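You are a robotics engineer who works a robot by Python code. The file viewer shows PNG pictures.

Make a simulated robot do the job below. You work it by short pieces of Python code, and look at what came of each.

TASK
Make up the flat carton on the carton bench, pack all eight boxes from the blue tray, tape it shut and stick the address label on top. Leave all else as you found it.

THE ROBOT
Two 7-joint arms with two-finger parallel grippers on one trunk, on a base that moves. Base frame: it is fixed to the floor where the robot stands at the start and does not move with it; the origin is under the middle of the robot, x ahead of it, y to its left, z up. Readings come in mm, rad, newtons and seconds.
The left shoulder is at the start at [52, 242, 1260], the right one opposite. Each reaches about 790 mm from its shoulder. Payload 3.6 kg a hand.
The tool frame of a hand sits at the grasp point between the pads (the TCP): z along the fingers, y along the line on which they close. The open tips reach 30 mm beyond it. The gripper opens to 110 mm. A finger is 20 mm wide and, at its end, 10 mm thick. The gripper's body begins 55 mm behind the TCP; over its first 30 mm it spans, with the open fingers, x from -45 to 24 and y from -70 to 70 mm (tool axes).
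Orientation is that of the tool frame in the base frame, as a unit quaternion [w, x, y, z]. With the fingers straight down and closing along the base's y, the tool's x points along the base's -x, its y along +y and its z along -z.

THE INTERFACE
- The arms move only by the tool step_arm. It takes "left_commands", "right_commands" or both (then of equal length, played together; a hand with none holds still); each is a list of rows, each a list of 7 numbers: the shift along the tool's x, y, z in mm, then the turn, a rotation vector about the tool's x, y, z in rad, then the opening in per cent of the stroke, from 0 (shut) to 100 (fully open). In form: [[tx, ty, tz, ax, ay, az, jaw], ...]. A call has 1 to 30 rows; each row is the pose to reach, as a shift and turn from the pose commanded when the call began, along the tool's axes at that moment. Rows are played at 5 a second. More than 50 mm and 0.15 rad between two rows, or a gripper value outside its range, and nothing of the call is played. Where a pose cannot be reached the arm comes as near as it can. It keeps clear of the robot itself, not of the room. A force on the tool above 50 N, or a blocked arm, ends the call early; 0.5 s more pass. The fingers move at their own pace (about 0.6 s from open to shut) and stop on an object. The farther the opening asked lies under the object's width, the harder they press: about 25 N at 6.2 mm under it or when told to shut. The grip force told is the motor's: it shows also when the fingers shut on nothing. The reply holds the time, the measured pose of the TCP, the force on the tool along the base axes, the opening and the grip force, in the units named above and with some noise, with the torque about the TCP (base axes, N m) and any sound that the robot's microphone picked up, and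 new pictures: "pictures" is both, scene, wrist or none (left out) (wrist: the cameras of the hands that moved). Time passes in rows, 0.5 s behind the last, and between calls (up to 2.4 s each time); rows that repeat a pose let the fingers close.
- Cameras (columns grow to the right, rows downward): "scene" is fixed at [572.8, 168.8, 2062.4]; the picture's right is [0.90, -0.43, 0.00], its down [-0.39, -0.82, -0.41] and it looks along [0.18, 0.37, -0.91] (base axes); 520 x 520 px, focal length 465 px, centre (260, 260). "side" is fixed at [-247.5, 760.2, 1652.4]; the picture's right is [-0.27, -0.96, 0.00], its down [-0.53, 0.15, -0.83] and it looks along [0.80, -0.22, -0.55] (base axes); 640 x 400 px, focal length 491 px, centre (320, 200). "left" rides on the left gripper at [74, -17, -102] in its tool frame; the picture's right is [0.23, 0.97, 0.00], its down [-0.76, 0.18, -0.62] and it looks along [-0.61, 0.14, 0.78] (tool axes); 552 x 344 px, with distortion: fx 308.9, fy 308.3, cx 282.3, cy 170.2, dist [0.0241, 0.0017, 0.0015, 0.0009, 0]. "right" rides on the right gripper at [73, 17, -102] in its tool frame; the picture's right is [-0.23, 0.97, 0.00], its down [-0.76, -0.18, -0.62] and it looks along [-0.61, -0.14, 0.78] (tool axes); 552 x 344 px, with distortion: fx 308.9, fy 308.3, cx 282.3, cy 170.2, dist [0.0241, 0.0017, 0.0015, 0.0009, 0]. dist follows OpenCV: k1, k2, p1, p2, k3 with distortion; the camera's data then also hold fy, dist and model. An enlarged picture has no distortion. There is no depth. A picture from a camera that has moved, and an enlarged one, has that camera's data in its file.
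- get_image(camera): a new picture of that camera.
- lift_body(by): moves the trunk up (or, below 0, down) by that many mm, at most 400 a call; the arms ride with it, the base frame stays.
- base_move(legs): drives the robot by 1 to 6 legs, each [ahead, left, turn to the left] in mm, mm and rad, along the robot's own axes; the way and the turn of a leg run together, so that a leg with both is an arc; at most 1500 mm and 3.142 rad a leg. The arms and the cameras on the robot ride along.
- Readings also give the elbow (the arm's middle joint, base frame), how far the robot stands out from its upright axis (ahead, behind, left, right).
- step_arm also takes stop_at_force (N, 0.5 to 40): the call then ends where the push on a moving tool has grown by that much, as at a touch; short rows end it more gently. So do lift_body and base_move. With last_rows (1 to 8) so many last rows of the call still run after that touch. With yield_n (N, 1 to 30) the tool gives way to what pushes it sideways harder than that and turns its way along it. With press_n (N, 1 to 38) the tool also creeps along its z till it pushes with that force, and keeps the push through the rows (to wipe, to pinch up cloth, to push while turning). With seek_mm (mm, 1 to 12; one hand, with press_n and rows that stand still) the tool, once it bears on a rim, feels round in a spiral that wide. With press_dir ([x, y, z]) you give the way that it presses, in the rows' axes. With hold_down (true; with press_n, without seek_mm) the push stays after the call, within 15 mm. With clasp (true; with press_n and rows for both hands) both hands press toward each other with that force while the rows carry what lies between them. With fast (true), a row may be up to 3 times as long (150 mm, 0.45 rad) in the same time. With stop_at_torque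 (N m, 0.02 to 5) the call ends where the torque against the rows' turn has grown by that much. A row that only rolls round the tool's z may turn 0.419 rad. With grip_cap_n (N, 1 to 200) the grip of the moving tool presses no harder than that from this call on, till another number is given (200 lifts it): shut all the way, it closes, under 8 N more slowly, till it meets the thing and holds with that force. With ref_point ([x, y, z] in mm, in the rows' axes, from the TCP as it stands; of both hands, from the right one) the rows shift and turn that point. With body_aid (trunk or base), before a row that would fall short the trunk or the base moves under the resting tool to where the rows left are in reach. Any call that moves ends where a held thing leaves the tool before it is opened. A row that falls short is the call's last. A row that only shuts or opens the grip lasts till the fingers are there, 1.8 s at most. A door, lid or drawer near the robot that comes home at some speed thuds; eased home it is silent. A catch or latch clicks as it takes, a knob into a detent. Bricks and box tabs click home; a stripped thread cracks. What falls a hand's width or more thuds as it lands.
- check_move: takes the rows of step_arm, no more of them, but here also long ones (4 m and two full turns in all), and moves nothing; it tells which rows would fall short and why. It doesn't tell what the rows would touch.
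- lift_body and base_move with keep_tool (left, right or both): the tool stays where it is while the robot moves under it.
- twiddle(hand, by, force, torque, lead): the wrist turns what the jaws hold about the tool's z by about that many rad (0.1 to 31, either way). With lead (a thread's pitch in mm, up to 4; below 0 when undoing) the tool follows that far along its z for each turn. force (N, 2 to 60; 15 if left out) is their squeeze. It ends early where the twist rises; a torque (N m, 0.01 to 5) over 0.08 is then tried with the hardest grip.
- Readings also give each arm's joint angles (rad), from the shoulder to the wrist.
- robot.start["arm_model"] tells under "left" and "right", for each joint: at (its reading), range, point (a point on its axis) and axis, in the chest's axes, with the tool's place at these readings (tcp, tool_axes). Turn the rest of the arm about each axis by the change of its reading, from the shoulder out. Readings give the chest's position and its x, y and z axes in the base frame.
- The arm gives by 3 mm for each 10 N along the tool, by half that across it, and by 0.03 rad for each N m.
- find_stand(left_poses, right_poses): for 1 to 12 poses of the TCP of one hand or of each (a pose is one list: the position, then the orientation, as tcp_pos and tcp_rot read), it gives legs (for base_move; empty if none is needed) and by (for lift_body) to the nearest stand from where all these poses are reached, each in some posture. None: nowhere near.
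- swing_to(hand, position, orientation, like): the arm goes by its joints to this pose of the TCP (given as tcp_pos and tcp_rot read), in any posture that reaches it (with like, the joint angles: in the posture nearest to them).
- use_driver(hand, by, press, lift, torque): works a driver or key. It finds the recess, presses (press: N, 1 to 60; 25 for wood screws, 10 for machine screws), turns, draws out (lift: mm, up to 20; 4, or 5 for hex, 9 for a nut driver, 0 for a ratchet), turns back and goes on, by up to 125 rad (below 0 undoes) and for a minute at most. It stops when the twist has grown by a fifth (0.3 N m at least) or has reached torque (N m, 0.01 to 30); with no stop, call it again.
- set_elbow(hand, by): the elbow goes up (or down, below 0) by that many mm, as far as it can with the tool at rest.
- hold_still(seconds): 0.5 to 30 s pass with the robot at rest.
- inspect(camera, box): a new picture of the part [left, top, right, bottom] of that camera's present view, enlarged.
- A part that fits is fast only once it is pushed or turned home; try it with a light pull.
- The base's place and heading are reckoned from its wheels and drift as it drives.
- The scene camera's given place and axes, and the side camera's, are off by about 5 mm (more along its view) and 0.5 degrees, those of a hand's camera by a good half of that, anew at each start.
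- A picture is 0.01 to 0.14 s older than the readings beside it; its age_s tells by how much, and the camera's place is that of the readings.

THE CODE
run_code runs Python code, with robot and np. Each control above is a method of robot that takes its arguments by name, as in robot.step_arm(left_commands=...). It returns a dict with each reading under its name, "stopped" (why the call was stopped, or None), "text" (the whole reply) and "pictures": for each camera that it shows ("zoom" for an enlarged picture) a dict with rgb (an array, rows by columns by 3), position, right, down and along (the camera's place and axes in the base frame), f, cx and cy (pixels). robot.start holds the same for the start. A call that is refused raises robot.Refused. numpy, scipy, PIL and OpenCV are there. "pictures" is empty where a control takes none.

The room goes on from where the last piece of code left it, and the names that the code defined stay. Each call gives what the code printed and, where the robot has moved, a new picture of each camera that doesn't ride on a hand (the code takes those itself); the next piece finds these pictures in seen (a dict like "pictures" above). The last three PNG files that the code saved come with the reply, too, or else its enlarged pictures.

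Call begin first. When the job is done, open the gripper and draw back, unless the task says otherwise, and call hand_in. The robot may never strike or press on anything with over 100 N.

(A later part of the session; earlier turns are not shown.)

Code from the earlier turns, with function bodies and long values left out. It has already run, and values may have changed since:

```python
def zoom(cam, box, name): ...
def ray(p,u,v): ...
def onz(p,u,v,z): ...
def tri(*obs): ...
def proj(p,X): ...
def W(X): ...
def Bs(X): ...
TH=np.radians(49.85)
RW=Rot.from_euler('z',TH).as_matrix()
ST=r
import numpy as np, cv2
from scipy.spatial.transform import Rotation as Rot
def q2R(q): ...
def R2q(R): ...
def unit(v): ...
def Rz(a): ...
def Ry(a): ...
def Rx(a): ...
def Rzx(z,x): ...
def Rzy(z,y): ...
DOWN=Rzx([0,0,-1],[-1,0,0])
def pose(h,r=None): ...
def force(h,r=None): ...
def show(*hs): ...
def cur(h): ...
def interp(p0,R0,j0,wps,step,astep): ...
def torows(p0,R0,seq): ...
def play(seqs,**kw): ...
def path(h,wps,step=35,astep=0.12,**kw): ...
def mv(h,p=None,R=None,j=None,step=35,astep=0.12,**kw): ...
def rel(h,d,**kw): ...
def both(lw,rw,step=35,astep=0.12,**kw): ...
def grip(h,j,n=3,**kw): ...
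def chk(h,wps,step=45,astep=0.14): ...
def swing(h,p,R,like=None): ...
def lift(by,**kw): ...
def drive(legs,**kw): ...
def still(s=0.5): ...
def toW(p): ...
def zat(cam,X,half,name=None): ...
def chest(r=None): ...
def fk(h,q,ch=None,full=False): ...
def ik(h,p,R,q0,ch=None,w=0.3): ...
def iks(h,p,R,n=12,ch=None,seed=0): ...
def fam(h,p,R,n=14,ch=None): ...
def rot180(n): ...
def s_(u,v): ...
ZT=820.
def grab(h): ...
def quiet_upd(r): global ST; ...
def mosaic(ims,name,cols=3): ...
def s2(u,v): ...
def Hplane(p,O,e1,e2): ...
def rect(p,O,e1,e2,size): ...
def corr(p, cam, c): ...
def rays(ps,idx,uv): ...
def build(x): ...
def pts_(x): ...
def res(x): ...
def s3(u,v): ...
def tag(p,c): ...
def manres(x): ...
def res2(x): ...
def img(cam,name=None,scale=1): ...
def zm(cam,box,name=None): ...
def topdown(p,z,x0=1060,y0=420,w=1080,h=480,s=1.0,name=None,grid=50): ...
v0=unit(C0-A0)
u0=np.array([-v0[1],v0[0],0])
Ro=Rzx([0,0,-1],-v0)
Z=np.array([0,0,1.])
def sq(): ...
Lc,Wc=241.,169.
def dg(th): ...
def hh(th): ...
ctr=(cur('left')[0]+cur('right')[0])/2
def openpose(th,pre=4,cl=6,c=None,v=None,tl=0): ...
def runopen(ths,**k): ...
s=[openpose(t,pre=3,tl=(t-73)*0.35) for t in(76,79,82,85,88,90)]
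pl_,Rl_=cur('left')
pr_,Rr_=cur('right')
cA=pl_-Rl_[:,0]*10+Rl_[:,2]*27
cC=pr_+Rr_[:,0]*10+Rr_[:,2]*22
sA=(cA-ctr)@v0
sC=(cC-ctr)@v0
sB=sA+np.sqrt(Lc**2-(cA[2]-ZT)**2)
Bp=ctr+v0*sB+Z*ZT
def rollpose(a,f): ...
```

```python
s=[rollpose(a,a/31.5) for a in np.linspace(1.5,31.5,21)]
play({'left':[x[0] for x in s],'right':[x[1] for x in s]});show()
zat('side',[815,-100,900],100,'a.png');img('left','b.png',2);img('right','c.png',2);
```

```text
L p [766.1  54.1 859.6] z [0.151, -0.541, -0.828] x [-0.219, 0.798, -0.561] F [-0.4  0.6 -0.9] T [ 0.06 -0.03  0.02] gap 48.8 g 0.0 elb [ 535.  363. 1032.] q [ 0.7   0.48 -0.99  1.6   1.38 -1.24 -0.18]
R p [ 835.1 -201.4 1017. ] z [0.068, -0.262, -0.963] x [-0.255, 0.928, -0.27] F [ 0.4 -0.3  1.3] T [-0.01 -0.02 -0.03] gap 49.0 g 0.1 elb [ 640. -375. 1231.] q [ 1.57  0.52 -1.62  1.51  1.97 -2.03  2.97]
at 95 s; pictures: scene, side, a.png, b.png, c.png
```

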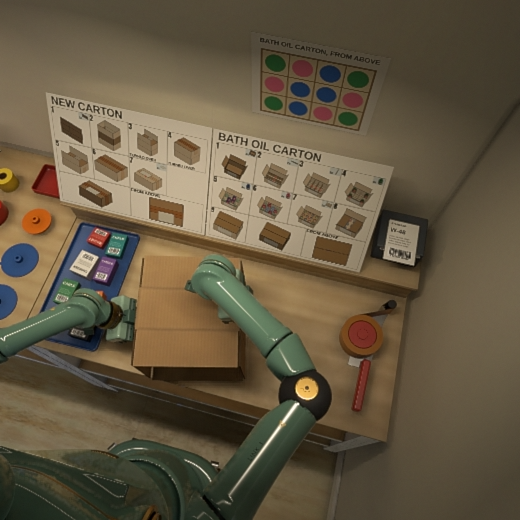

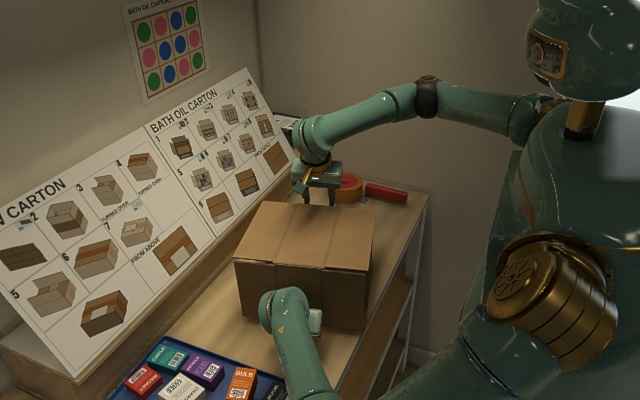

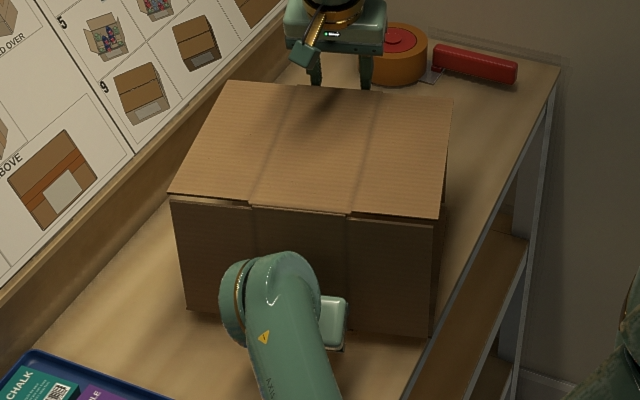

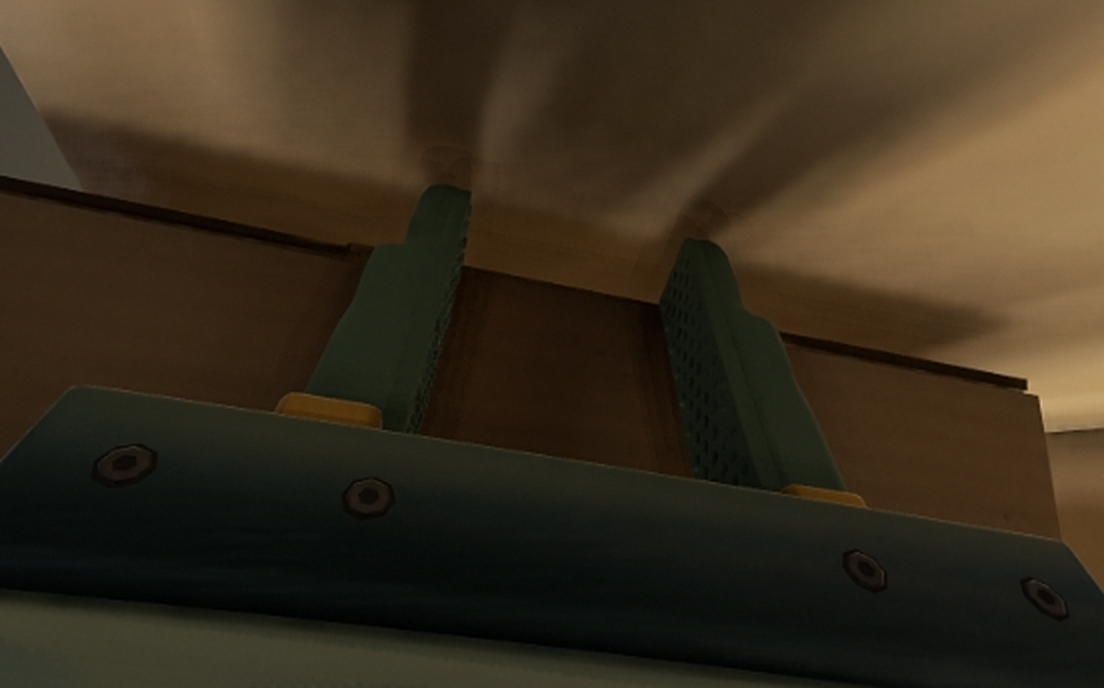

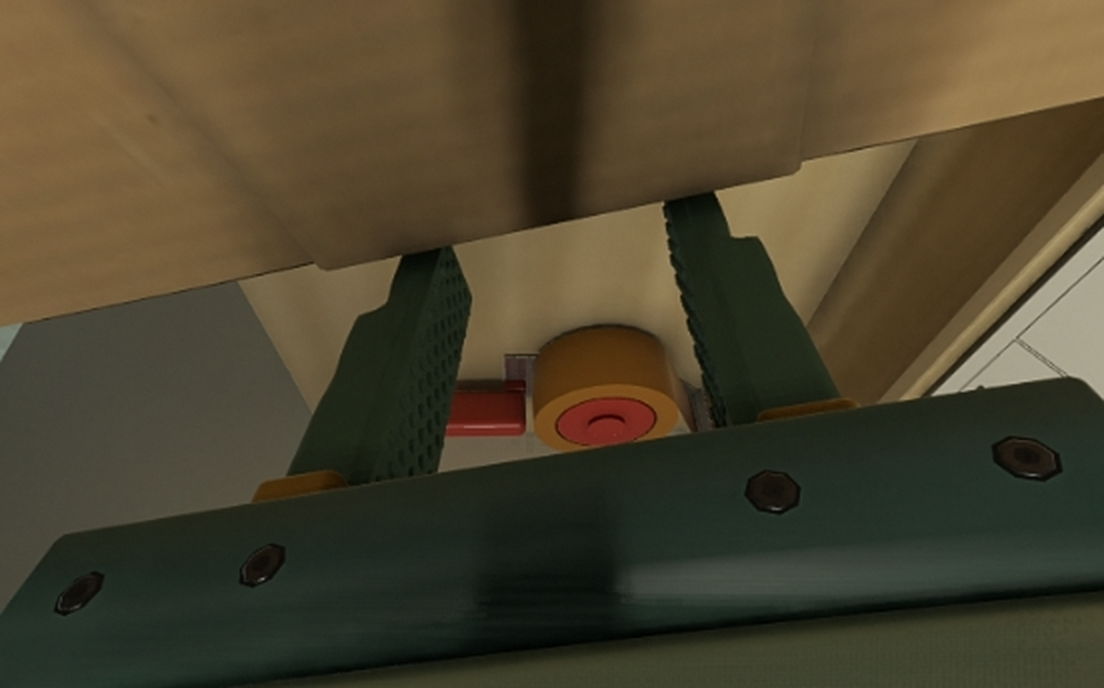

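```python
both([(cur('left')[0]-v0*12-Z*5,None)],[(cur('right')[0]+v0*25,None)],step=3)
both([(cur('left')[0]-v0*25+Z*25,None)],[(cur('right')[0]+v0*45+Z*10,Ro)],step=8,astep=0.05)
both([(cur('left')[0]-v0*30+Z*100,Ro),([740,250,1080],Rz(-30)@DOWN)],[(cur('right')[0]+v0*30+Z*40,Rz(-50)@DOWN),([760,-400,1080],Rz(-10)@DOWN)]);show()
ca=zat('scene',[810,-100,900],85,'a.png');cb=zat('side',[810,-100,900],100,'b.png')
```

```text
L p [ 739.7  249.3 1080.5] z [0.001, 0.002, -1.0] x [-0.865, 0.502, -0.0] F [-0.8  0.3  0.3] T [-0.01  0.02  0.02] gap 48.8 g 0.0 elb [ 562.  472. 1229.] q [ 1.48  0.94 -1.31  1.96  2.25 -2.13  1.21]
R p [ 758.5 -400.7 1079. ] z [0.002, -0.001, -1.0] x [-0.984, 0.178, -0.002] F [0.  0.  1.1] T [-0.   -0.03  0.  ] gap 49.0 g 0.1 elb [ 498. -522. 1235.] q [ 1.42  1.18 -1.24  1.74  2.21 -2.09  1.44]
at 102 s; pictures: scene, side, a.png, b.png
```

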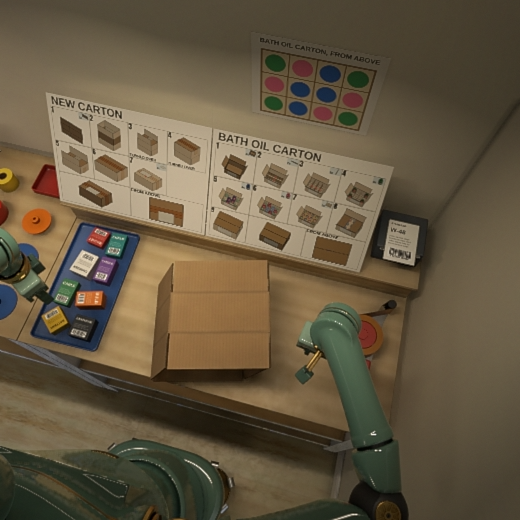

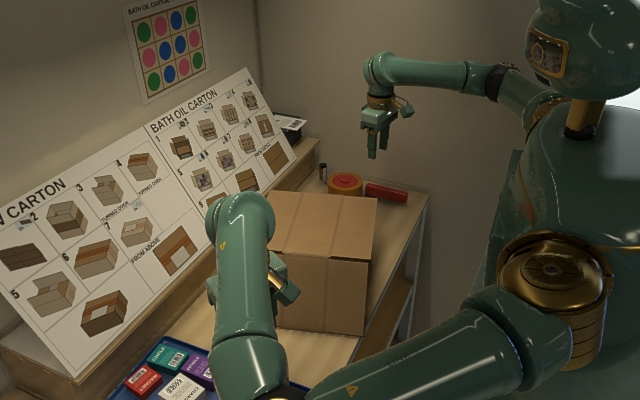

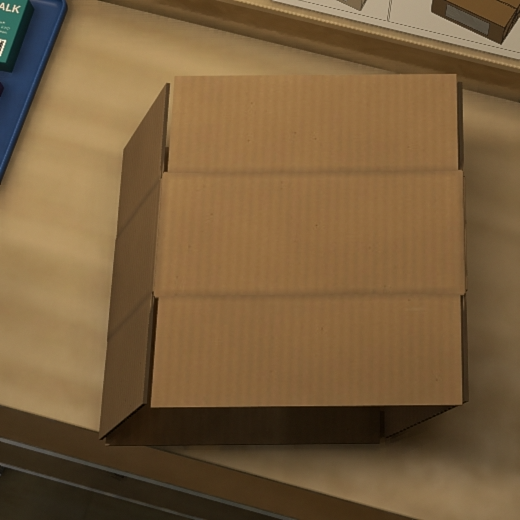

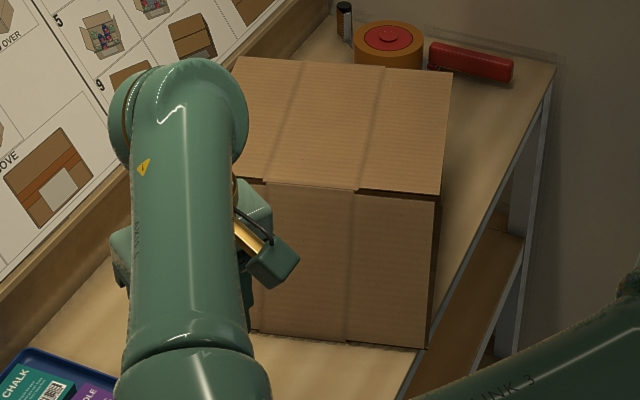

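```python
T={'tnl':((151,407),(440,194)),'tnr':((461,404),(453,71)),'tfr':((456,74),(238,56)),'bnl':((105,443),(426,349)),'tbnl':((154,295),(355,189)),'tbfl':((163,173),(264,181)),'tbnr':((465,293),(385,66)),'tbfr':((462,170),(309,61))}
Q={}
for k,(a,b) in T.items(): Q[k],e=tri((ca,*a),(cb,*b));print(k,Q[k],e)
print(onz(ca,379,443,821),onz(ca,106,444,821))
for a,b in(('tnl','tnr'),('tnr','tfr'),('tbnl','tbfl'),('tbnl','tbnr'),('tbnr','tbfr')): print(a,b,np.linalg.norm(Q[a]-Q[b]))
d=Q['tnl']-Q['bnl'];print(d@v0,d[2],np.degrees(np.arctan2(d[2],d@v0)))
```

```text
tnl [657.19 -71.33 984.36] [0.4, 0.4]
tnr [ 719.24 -295.6   986.  ] [0.2, 0.2]
tfr [ 983.35 -223.83  983.13] [0.4, 0.4]
bnl [641.71  -5.23 822.81] [0.2, 0.2]
tbnl [740.84 -44.14 983.31] [0.8, 0.8]
tbfl [836.8  -17.73 982.97] [0.6, 0.6]
tbnr [ 803.19 -277.38  982.81] [0.4, 0.4]
tbfr [ 898.76 -250.5   982.91] [2.9, 2.9]
[ 702.07 -231.22  821.  ] [641.51  -5.84 821.  ]
tnl tnr 232.70374839930358
tnr tfr 273.70390412483005
tbnl tbfl 99.51771426664395
tbnl tbnr 241.43270705638395
tbnr tbfr 99.27838092319345
67.84484830138075 161.54986115687382 67.21943133848016
at 102 s; pictures: none, as the robot has not moved
```

```python
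yaw0=np.degrees(np.arctan2(u0[1],u0[0]))
def tipp(tip,R): return np.array(tip,float)-R[:,2]*30
RL=Rz(-10)@Ry(-55)@DOWN
tipL=np.array([641.5,-5.8,0])+v0*70+u0*35+Z*(823+9)
wl=[([690,120,1060],Rz(-15)@Ry(-25)@DOWN,0),(tipp(tipL+[-90,30,90],RL),RL,0),(tipp(tipL+[-60,0,25],RL),RL,0),(tipp(tipL+[0,0,15],RL),RL,0)]
print(chk('left',wl))
print(robot.find_stand(left_poses=[[*map(float,Bs(w[0])),*R2q(RW@w[1])] for w in wl[1:]]))
```

```text
left hand would fall short: row 7, 8, 9, 10, 11, 12, 13 (row 7: the arm would meet the robot's body; short by 35.0 mm and 0.087 rad; another posture of the arm reaches the last pose; with body_aid the robot looks for a place from which the rows are in reach)
{'stopped': None, 'text': 'legs: [[0.0, -75.0, 0.0]]\nby: 100.0', 'legs': [[0.0, -75.0, 0.0]], 'by': 100.0, 'pictures': {}}
at 102 s; pictures: scene, side
```

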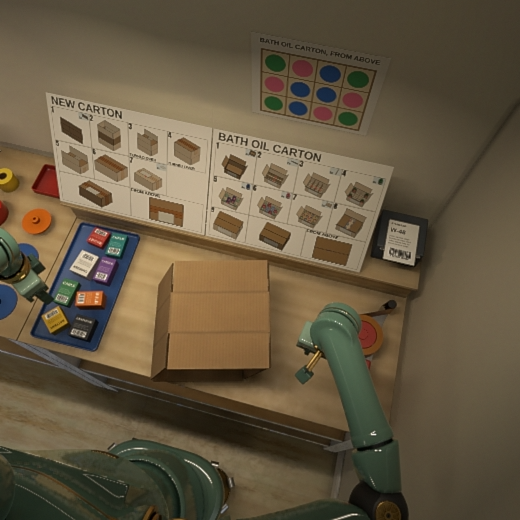

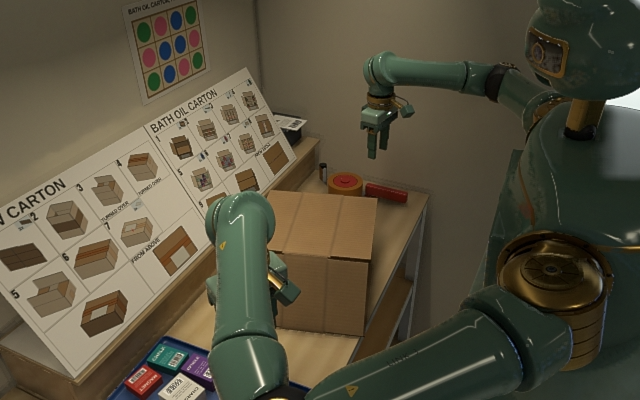

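```python
drive([[-130,0,0]]);print(W([*ST['robot x, y, heading'][:2],0]),ST['robot x, y, heading'][2]-TH,ST['stands out']);show()
wl=[([600,120,1050],Rz(-15)@Ry(-25)@DOWN,0),(tipp(tipL+[-90,30,90],RL),RL,0),(tipp(tipL+[-60,0,25],RL),RL,0),(tipp(tipL+[0,0,15],RL),RL,0)]
t=chk('left',wl);print(t)
if 'short' not in t:
    path('left',wl);show('left');img('left','a.png',2)
```

```text
[174.17  -2.22   0.  ] -0.0020466321191733305 [511.0, 318.0, 546.0, 589.0]
L p [ 611.   250.  1079.4] z [-0.002, 0.001, -1.0] x [-0.865, 0.502, 0.002] F [ 0.5 -0.1 -0.2] T [ 0.04 -0.03 -0.04] gap 48.8 g 0.0 elb [ 430.  473. 1229.] q [ 1.48  0.93 -1.31  1.96  2.24 -2.13  1.21]
R p [ 629.  -400.5 1078.3] z [-0.001, -0.002, -1.0] x [-0.984, 0.179, 0.001] F [ 0.7 -0.5 -0.7] T [ 0.02  0.01 -0.03] gap 49.0 g 0.1 elb [ 368. -520. 1235.] q [ 1.42  1.18 -1.24  1.74  2.21 -2.09  1.44]
every row is in reach
L p [667.8 -59.6 866.4] z [0.809, -0.139, -0.571] x [-0.563, 0.099, -0.821] F [ 0.2 -0.2  0. ] T [-0.01  0.01 -0.02] gap 0.0 g 18.0 elb [ 485.  235. 1079.] q [ 1.08  0.07 -1.84  1.44  0.4  -1.46  2.16]
at 107 s; pictures: scene, side, a.png
```

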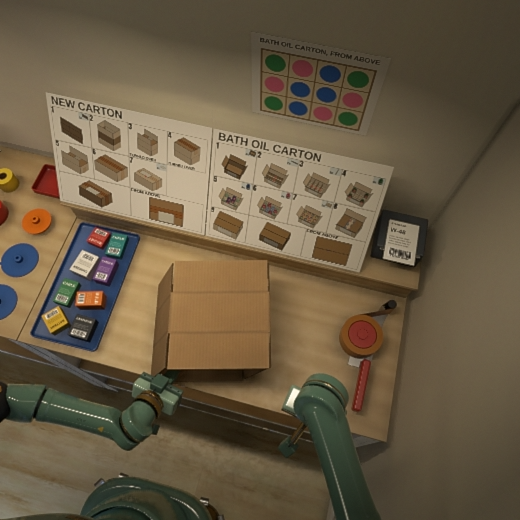

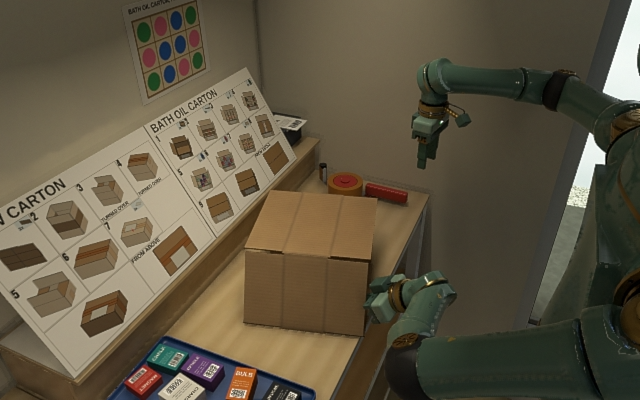

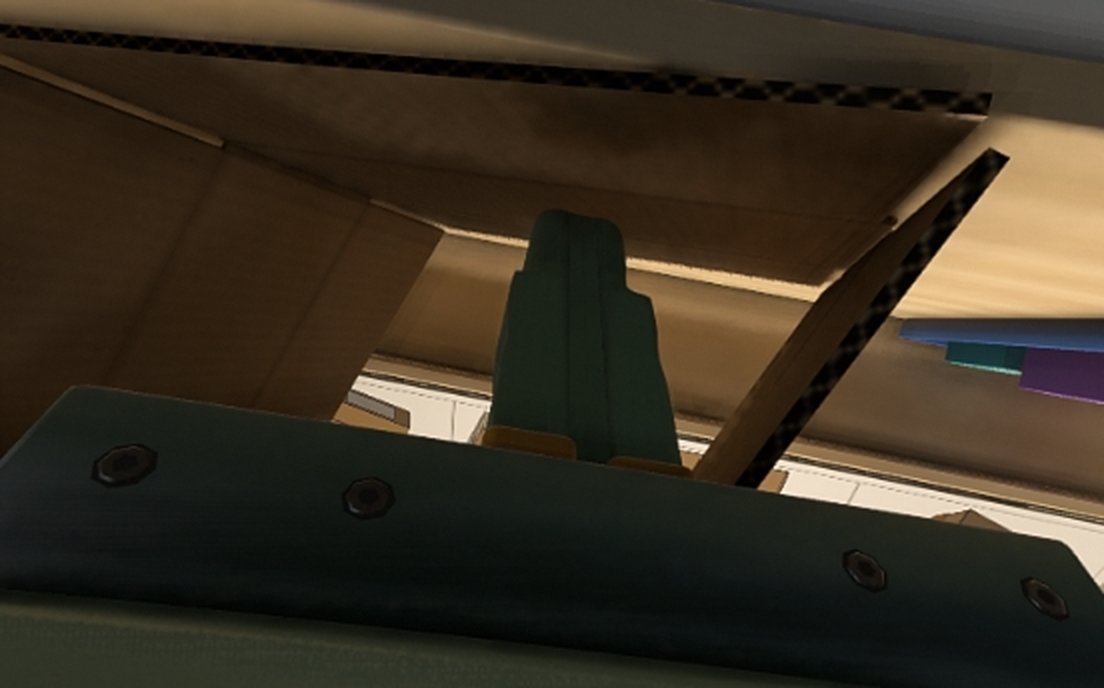

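```python
grip('left',25)
rel('left',[0,0,-25],step=3,stop_at_force=10);show('left')
rel('left',[0,0,-3]);still(0.5);show('left')
An=np.array([641.5,-5.8,0])-v0*4   # near flap edge, outer left corner
def cp(s,uu,z): return An+v0*s+u0*uu+Z*(ZT+z)
RR=Rz(yaw0)@Ry(-25)@DOWN
def rp(s,z,uu=115): return (tipp(cp(241+s+10,uu,z),RR),RR,0)
wr=[rp(100,230),rp(90,137)]
arc=[rp(68,137),rp(35,146),rp(2,148),rp(-35,144),rp(-67,131)]
t=chk('right',wr+arc);print(t)
if 'short' not in t:
    path('right',wr);show('right')
zat('scene',[810,-150,900],85,'a.png');zat('side',[810,-100,900],100,'b.png');
```

```text
STOPPED stopped in row 9 (left hand): the force on the tool changed by as much as was asked; the commanded pose now lies on the row's line, as far along as the tool got
L p [670.3 -61.2 848.6] z [0.811, -0.143, -0.568] x [-0.559, 0.101, -0.823] F [0.2 0.1 1.3] T [-0.04 -0.02  0.  ] gap 28.1 g 0.0 elb [ 478.  227. 1072.] q [ 1.05  0.05 -1.84  1.38  0.35 -1.41  2.16]
L p [669.8 -61.2 848.3] z [0.814, -0.142, -0.563] x [-0.554, 0.099, -0.826] F [0.6 0.2 7. ] T [-0.04 -0.15  0.02] gap 28.1 g 0.1 elb [ 476.  229. 1072.] q [ 1.05  0.05 -1.85  1.38  0.34 -1.41  2.16]
every row is in reach
R p [ 831.4 -302.7  984.7] z [0.401, 0.113, -0.909] x [-0.876, -0.241, -0.417] F [-0.9 -0.1  0.3] T [ 0.01  0.01 -0.02] gap 0.0 g 17.5 elb [ 475. -402. 1156.] q [ 1.21  0.61 -1.04  1.08  1.49 -1.41  0.51]
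at 113 s; pictures: scene, side, a.png, b.png
```

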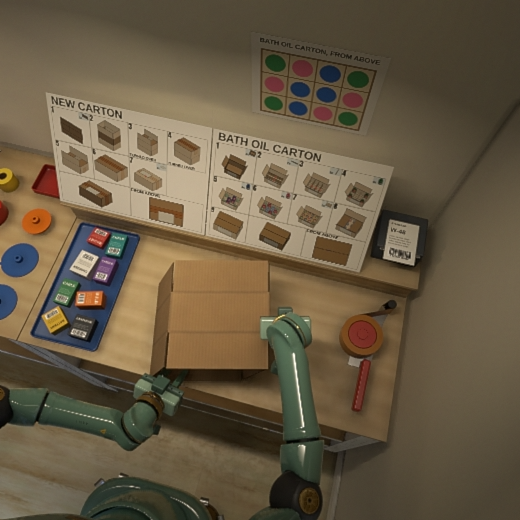

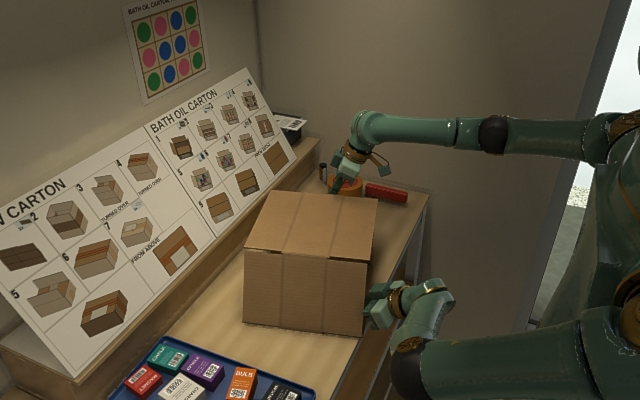

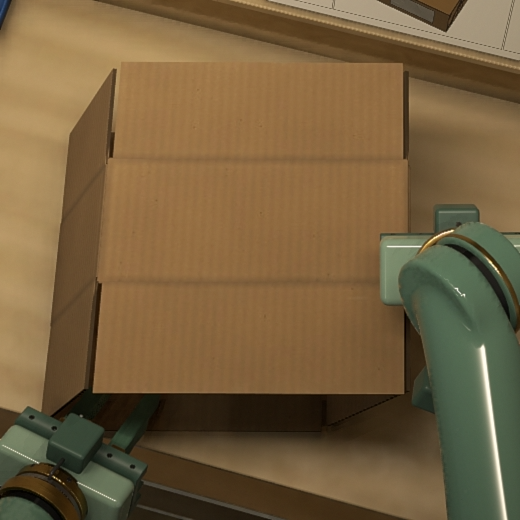

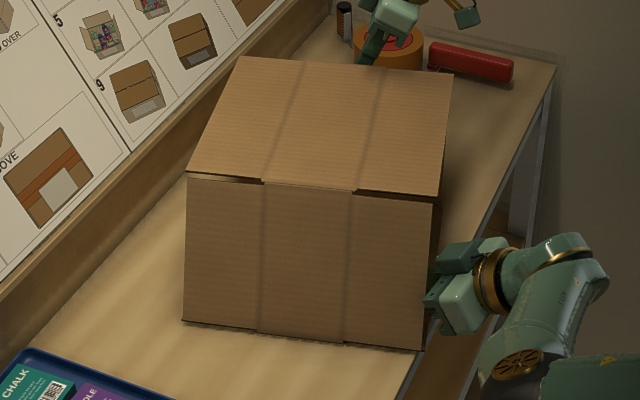

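```python
RL=Rz(10)@Ry(-58)@DOWN
tipL=cp(75,30,3+9)
wl=[(cur('left')[0]+Z*12,None),(tipp(tipL+Z*10,RL),RL)]
t=chk('left',wl);print(t)
if 'short' not in t:
    path('left',wl,step=15,astep=0.06)
    rel('left',[0,0,-25],step=3,stop_at_force=8)
    rel('left',[0,0,-6]);still(0.5);show('left')
zat('scene',[810,-150,900],85,'a.png');zat('side',[810,-100,900],100,'b.png');
```

```text
every row is in reach
STOPPED stopped in row 6 (left hand): the force on the tool changed by as much as was asked; the commanded pose now lies on the row's line, as far along as the tool got
  !! left off by 5.6 mm 0.007 rad
L p [664.1 -70.6 847.4] z [0.84, 0.152, -0.521] x [-0.512, -0.093, -0.854] F [-0.2  0.7 14.8] T [ 0.03 -0.28 -0.01] gap 28.1 g 0.1 elb [ 441.  164. 1047.] q [ 0.89 -0.14 -1.68  1.12  0.35 -1.74  2.37]
at 118 s; pictures: scene, side, a.png, b.png
```

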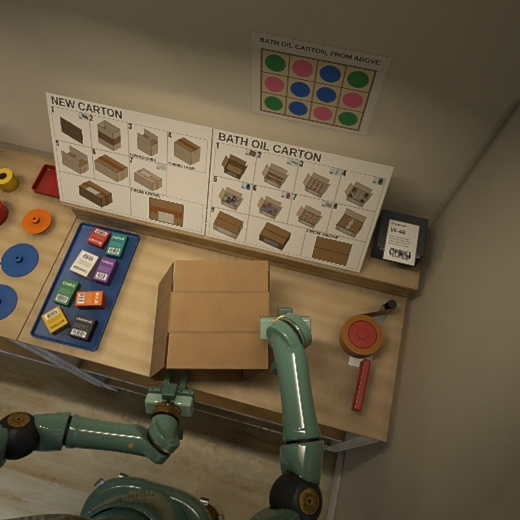

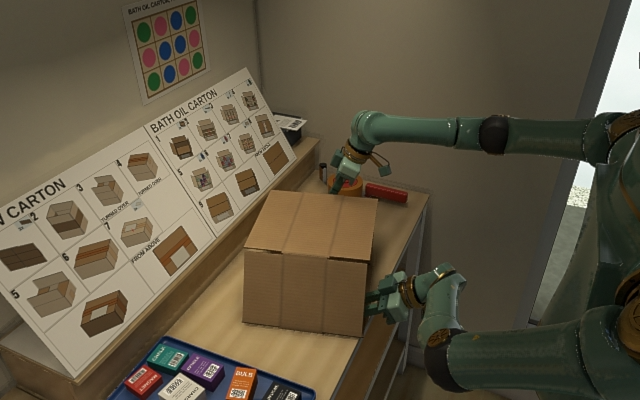

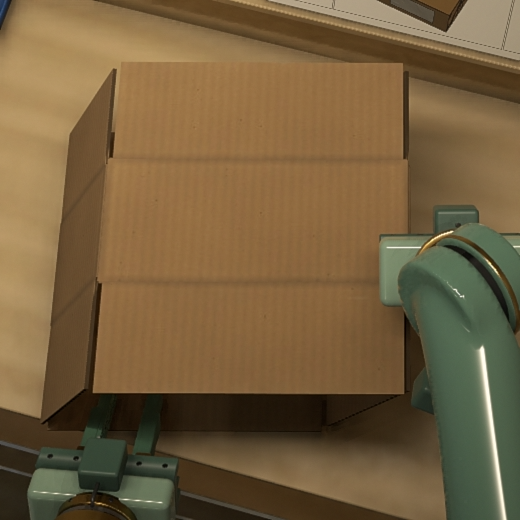

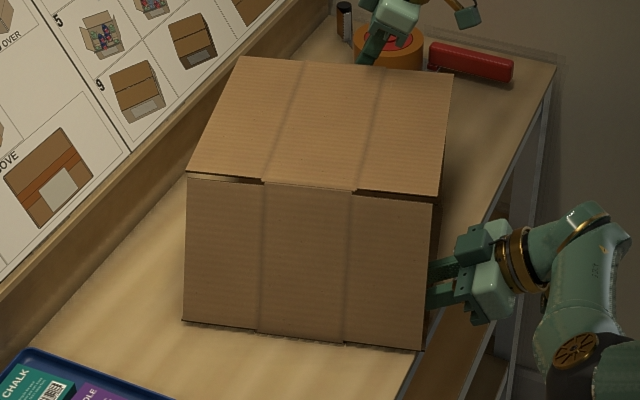

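```python
path('right',[rp(68,137),rp(35,146),rp(2,148),rp(-35,144),rp(-58,134)],step=8);still(0.5);show()
ca=zat('scene',[810,-100,900],85,'c.png');cb=zat('side',[810,-100,900],100)
path('right',[rp(-35,144),rp(2,148),rp(50,148)],step=8);still(1)
ca2=zat('scene',[810,-100,900],85,'a.png');cb2=zat('side',[810,-100,900],100,'b.png')
```

```text
L p [664.  -70.8 847.4] z [0.84, 0.152, -0.521] x [-0.512, -0.093, -0.854] F [-0.2  0.1 13.9] T [ 0.08 -0.28 -0.02] gap 28.1 g 0.1 elb [ 441.  164. 1047.] q [ 0.89 -0.14 -1.68  1.12  0.35 -1.74  2.37]
R p [ 791.  -161.3  981.9] z [0.403, 0.112, -0.908] x [-0.876, -0.241, -0.418] F [ 1.3 -0.9 -0.2] T [-0.04 -0.06 -0.03] gap 0.0 g 17.4 elb [ 490. -363. 1137.] q [ 1.19  0.47 -1.14  1.35  1.36 -1.53  0.97]
at 128 s; pictures: scene, side, c.png, a.png, b.png
```

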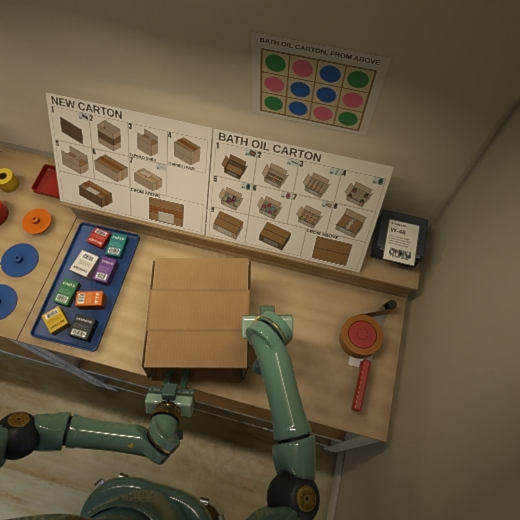

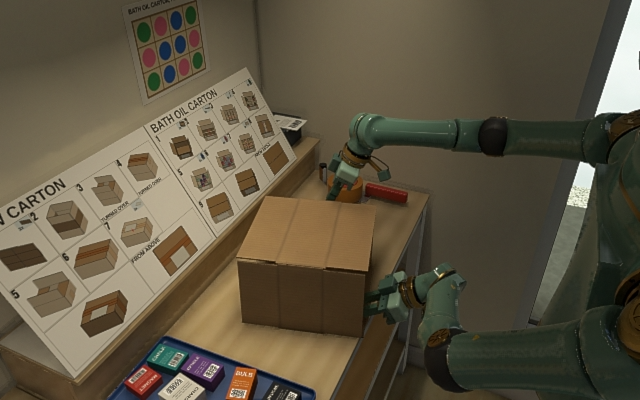

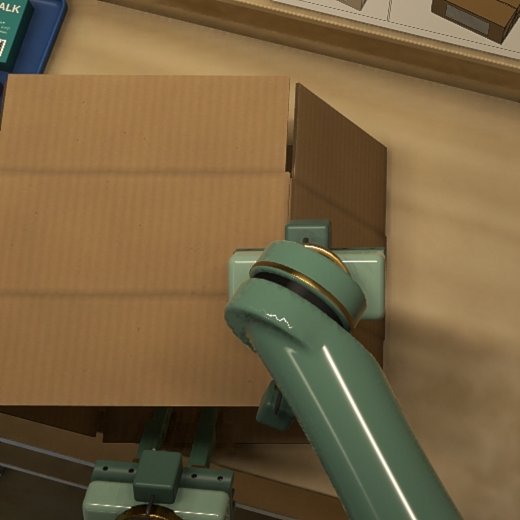

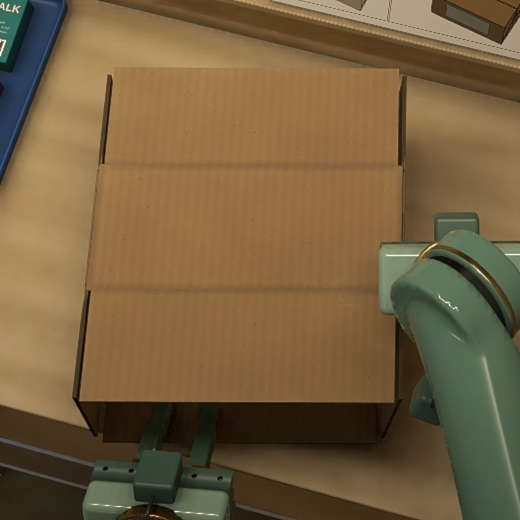

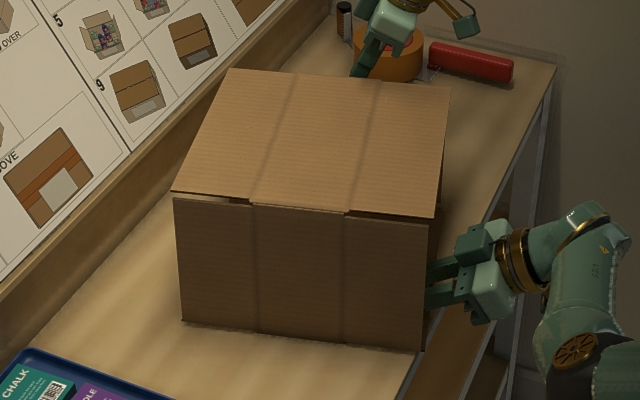

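```python
T={'tnl':((80,401),(434,218)),'tnr':((394,402),(450,88)),'tfr':((398,69),(230,68)),'tfl':((114,68),(171,191)),'bnl':((103,442),(422,351))}
for k,(a,b) in T.items(): Q[k],e=tri((ca2,*a),(cb2,*b));print(k,Q[k],e)
d=Q['tnl']-Q['bnl'];print(d@v0,d[2],np.degrees(np.arctan2(d[2],d@v0)))
print('pushed', (onz(ca,289,78,ZT+160)-Q['tfr'])@v0)
```

```text
tnl [646.3  -21.58 995.83] [0.4, 0.4]
tnr [ 706.54 -247.15  994.28] [0.5, 0.5]
tfr [ 968.66 -178.07  996.5 ] [0.4, 0.4]
tfl [909.84  48.16 995.42] [0.4, 0.4]
bnl [643.73  -2.52 820.88] [1.3, 1.3]
19.057399992284978 174.95215642788344 83.78332687316932
pushed -91.08859056192536
at 128 s; pictures: none, as the robot has not moved
```

```python
path('right',[rp(2,148),rp(-35,144),rp(-58,134),rp(-73,127)],step=8);still(0.5);show('right')
path('right',[rp(-35,144),rp(2,148),rp(50,148)],step=8);still(1)
ca2=zat('scene',[810,-100,900],85,'a.png');cb2=zat('side',[810,-100,900],100,'b.png')
```

```text
R p [ 787.5 -145.1  973.9] z [0.403, 0.112, -0.908] x [-0.876, -0.241, -0.418] F [ 0.3 -2.2 -0.5] T [-0.04 -0.06 -0.01] gap 0.0 g 17.3 elb [ 491. -354. 1136.] q [ 1.18  0.44 -1.16  1.35  1.34 -1.52  1.  ]
at 138 s; pictures: scene, side, a.png, b.png
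```

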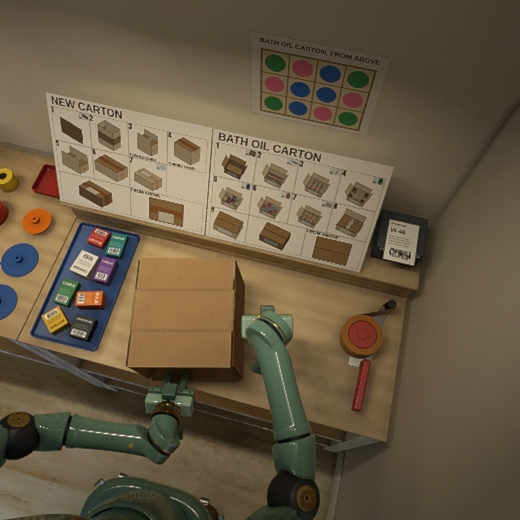

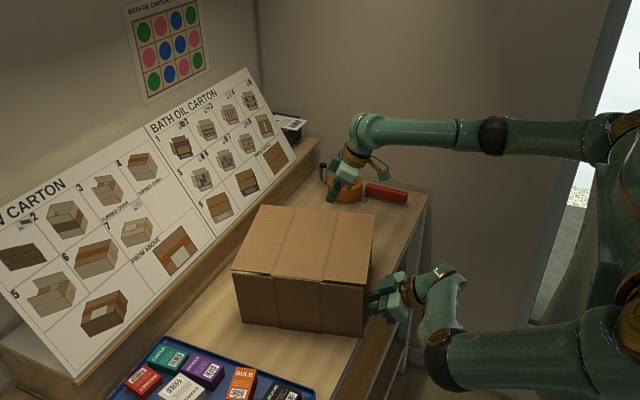

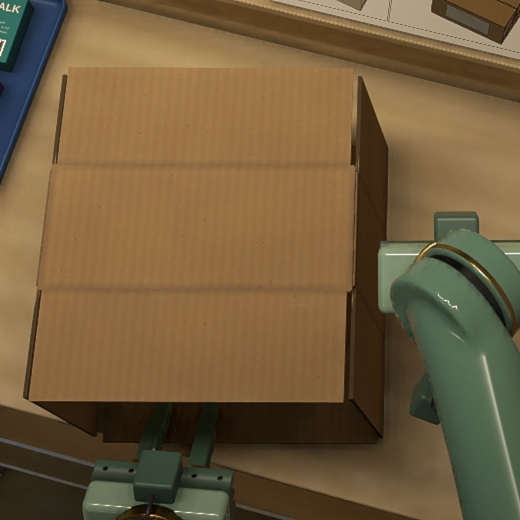

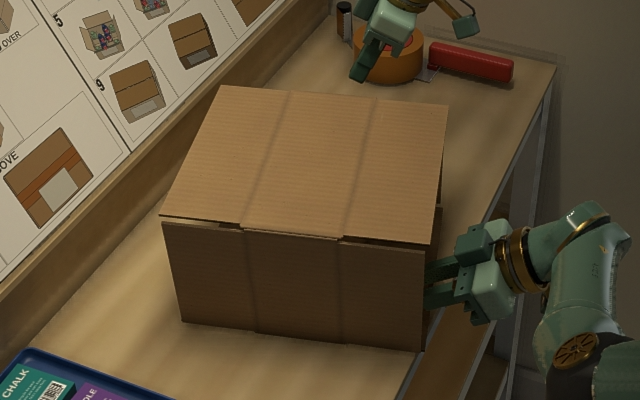

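```python
def lean(uv): 
    X=onz(ca2,*uv,995.3);d=X-np.array([643.2,-3.5,821]);return d@v0,np.degrees(np.arctan2(d[2],d@v0))
print(lean((29,401)))
still(20)
ca2=zat('scene',[810,-100,900],85,'a.png')
img('left','b.png',2);
```

```text
(np.float64(-19.73533392661726), np.float64(96.45987393995314))
at 158 s; pictures: scene, side, a.png, b.png
```

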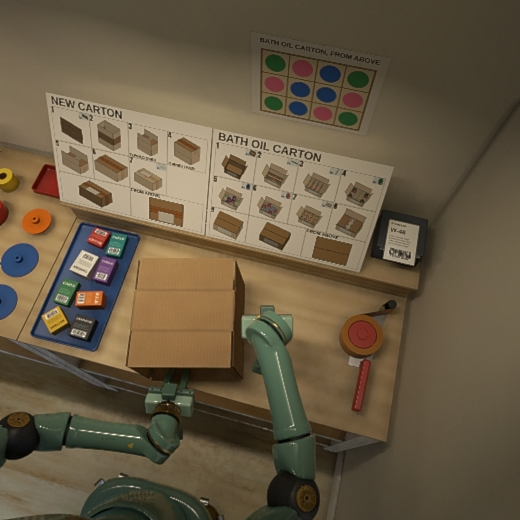

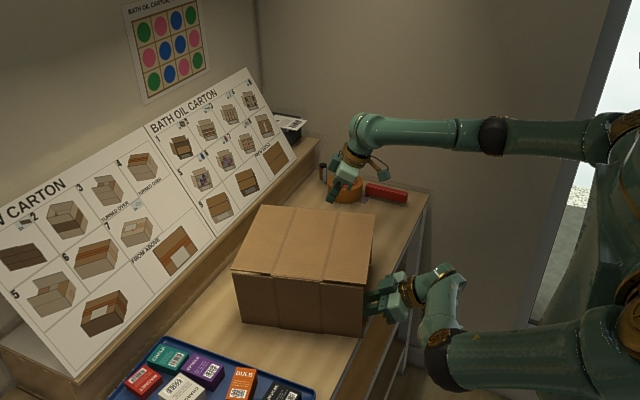

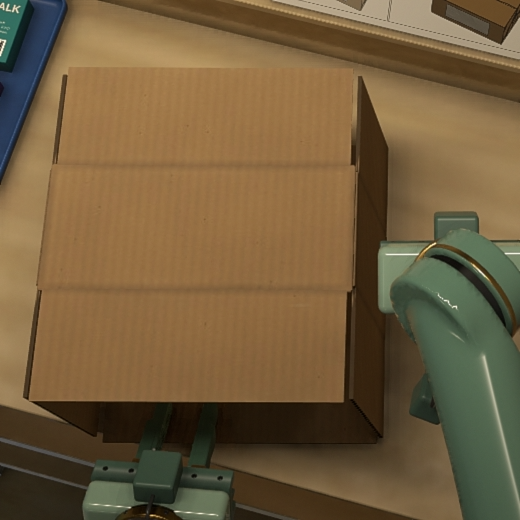

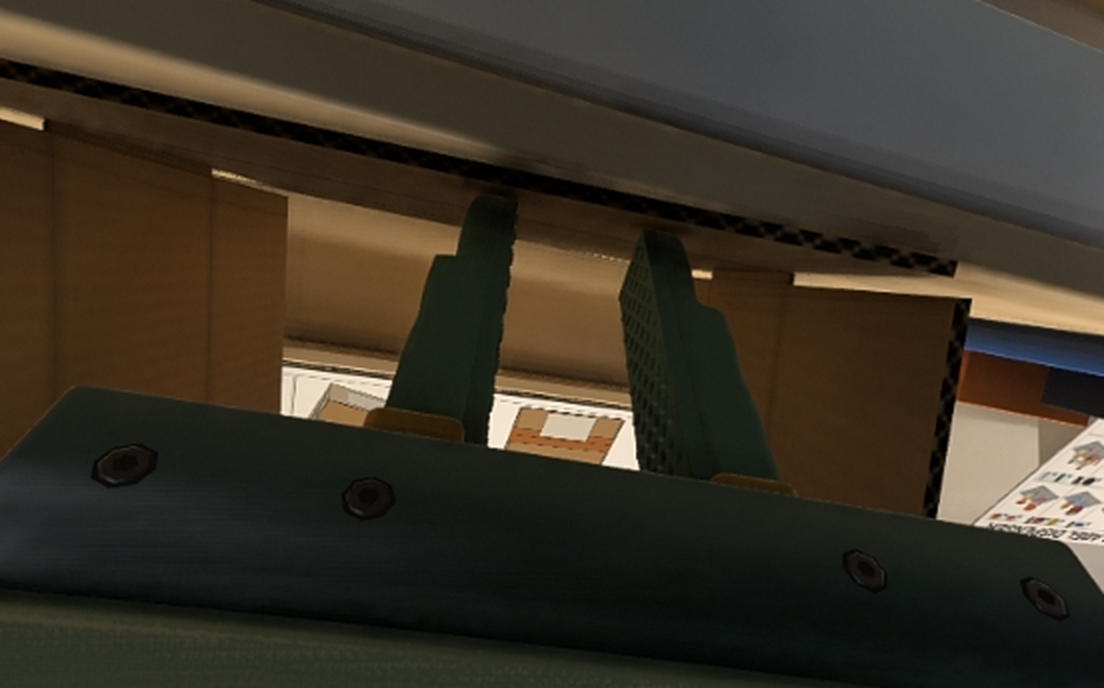

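```python
An=np.array([643.2,-3.5,0])-v0*4
def lp(s,z,uu=115): return (tipp(cp(s-10,uu,z),RR),RR,0)
wr=[rp(50,225),lp(-45,225),lp(-45,150)]
t=chk('right',wr+[lp(20,150)]);print(t)
def topcorner():
    global ca2
    ca2=zat('scene',[810,-100,900],85,'a.png')
    g=cv2.GaussianBlur(ca2['rgb'][:,:,0].astype(float),(0,0),0.7)[330:380].mean(0)
    gx=np.diff(g);k=300+np.argmin(gx[300:430])+0.5
    X=onz(ca2,k,355,995.3);s=(X-An)@v0-237.5
    return k,s,90-np.degrees(np.arcsin(s/172))
if 'short' not in t:
    path('right',wr);print(topcorner())
    path('right',[lp(-20,150),lp(22,150)],step=6);path('right',[lp(-40,150)],step=8);still(0.5);print(topcorner())
```

```text
every row is in reach
(np.float64(344.5), np.float64(-19.20764439166919), np.float64(96.41172827031743))
(np.float64(403.5), np.float64(25.308157244130143), np.float64(81.53875242912746))
at 167 s; pictures: scene, side, a.png
```

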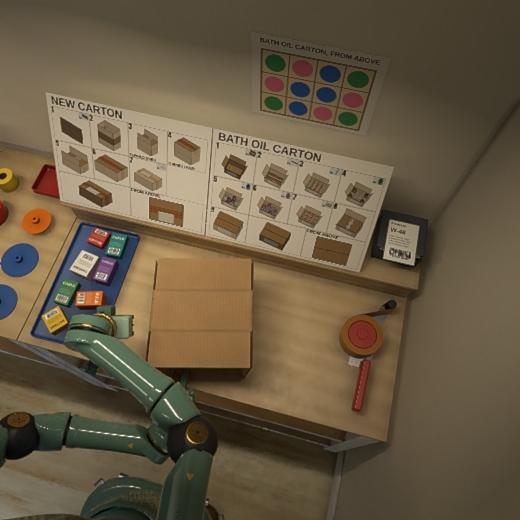

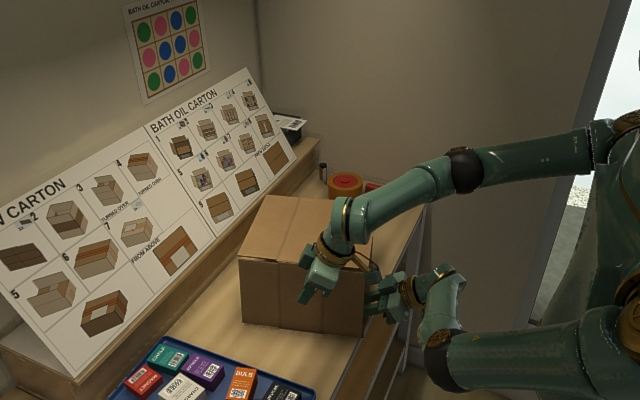

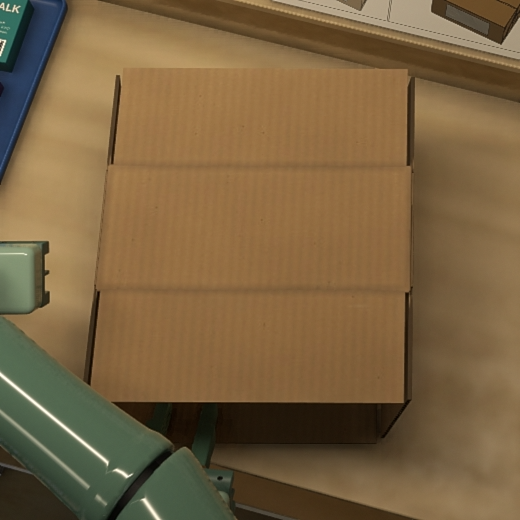

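```python
path('right',[lp(-45,225),rp(50,225),rp(50,150)])
path('right',[rp(25,150),rp(4,150)],step=4);path('right',[rp(50,150)],step=8);still(0.5);print(topcorner())
cb2=zat('side',[810,-100,900],100,'b.png')
```

```text
(np.float64(400.5), np.float64(23.044216736217663), np.float64(82.30047300944665))
at 176 s; pictures: scene, side, a.png, b.png
```

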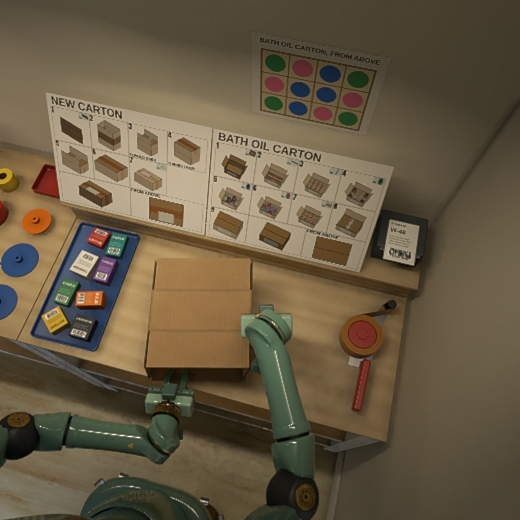

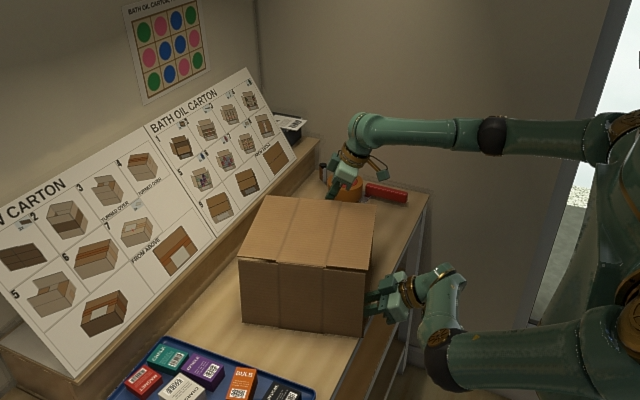

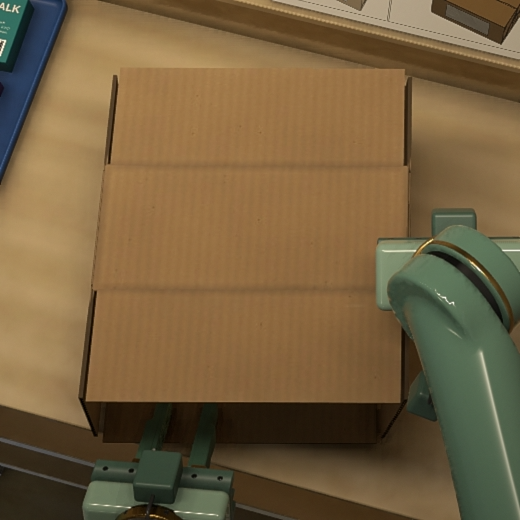

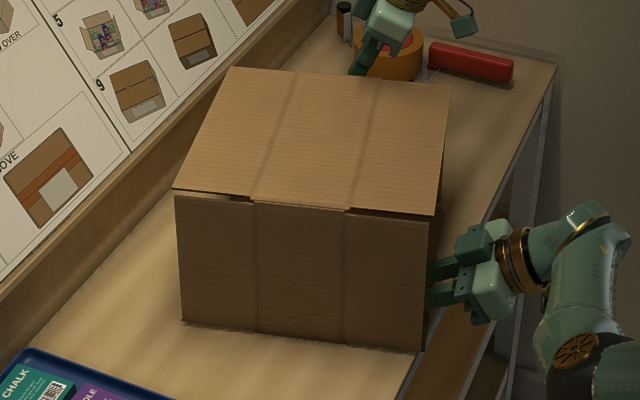

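```python
def pushto(th):
    pts=[rp(25,150),rp(2,148)]+[rp(148*np.cos(np.radians(t))+1,148*np.sin(np.radians(t))) for t in np.linspace(90,th,4)[1:]]
    path('right',pts,step=8);still(0.5);f=force('right')@v0
    path('right',pts[::-1][1:]+[rp(50,150)],step=8);still(0.5);a=topcorner();print(th,round(f,2),a);return a[2]
for th in(102,110,113,115,116.5,118,119):
    if pushto(th)>88: break
```

```text
102 0.53 (np.float64(344.5), np.float64(-19.20764439166919), np.float64(96.41172827031743))
at 182 s; pictures: scene, side, a.png
```

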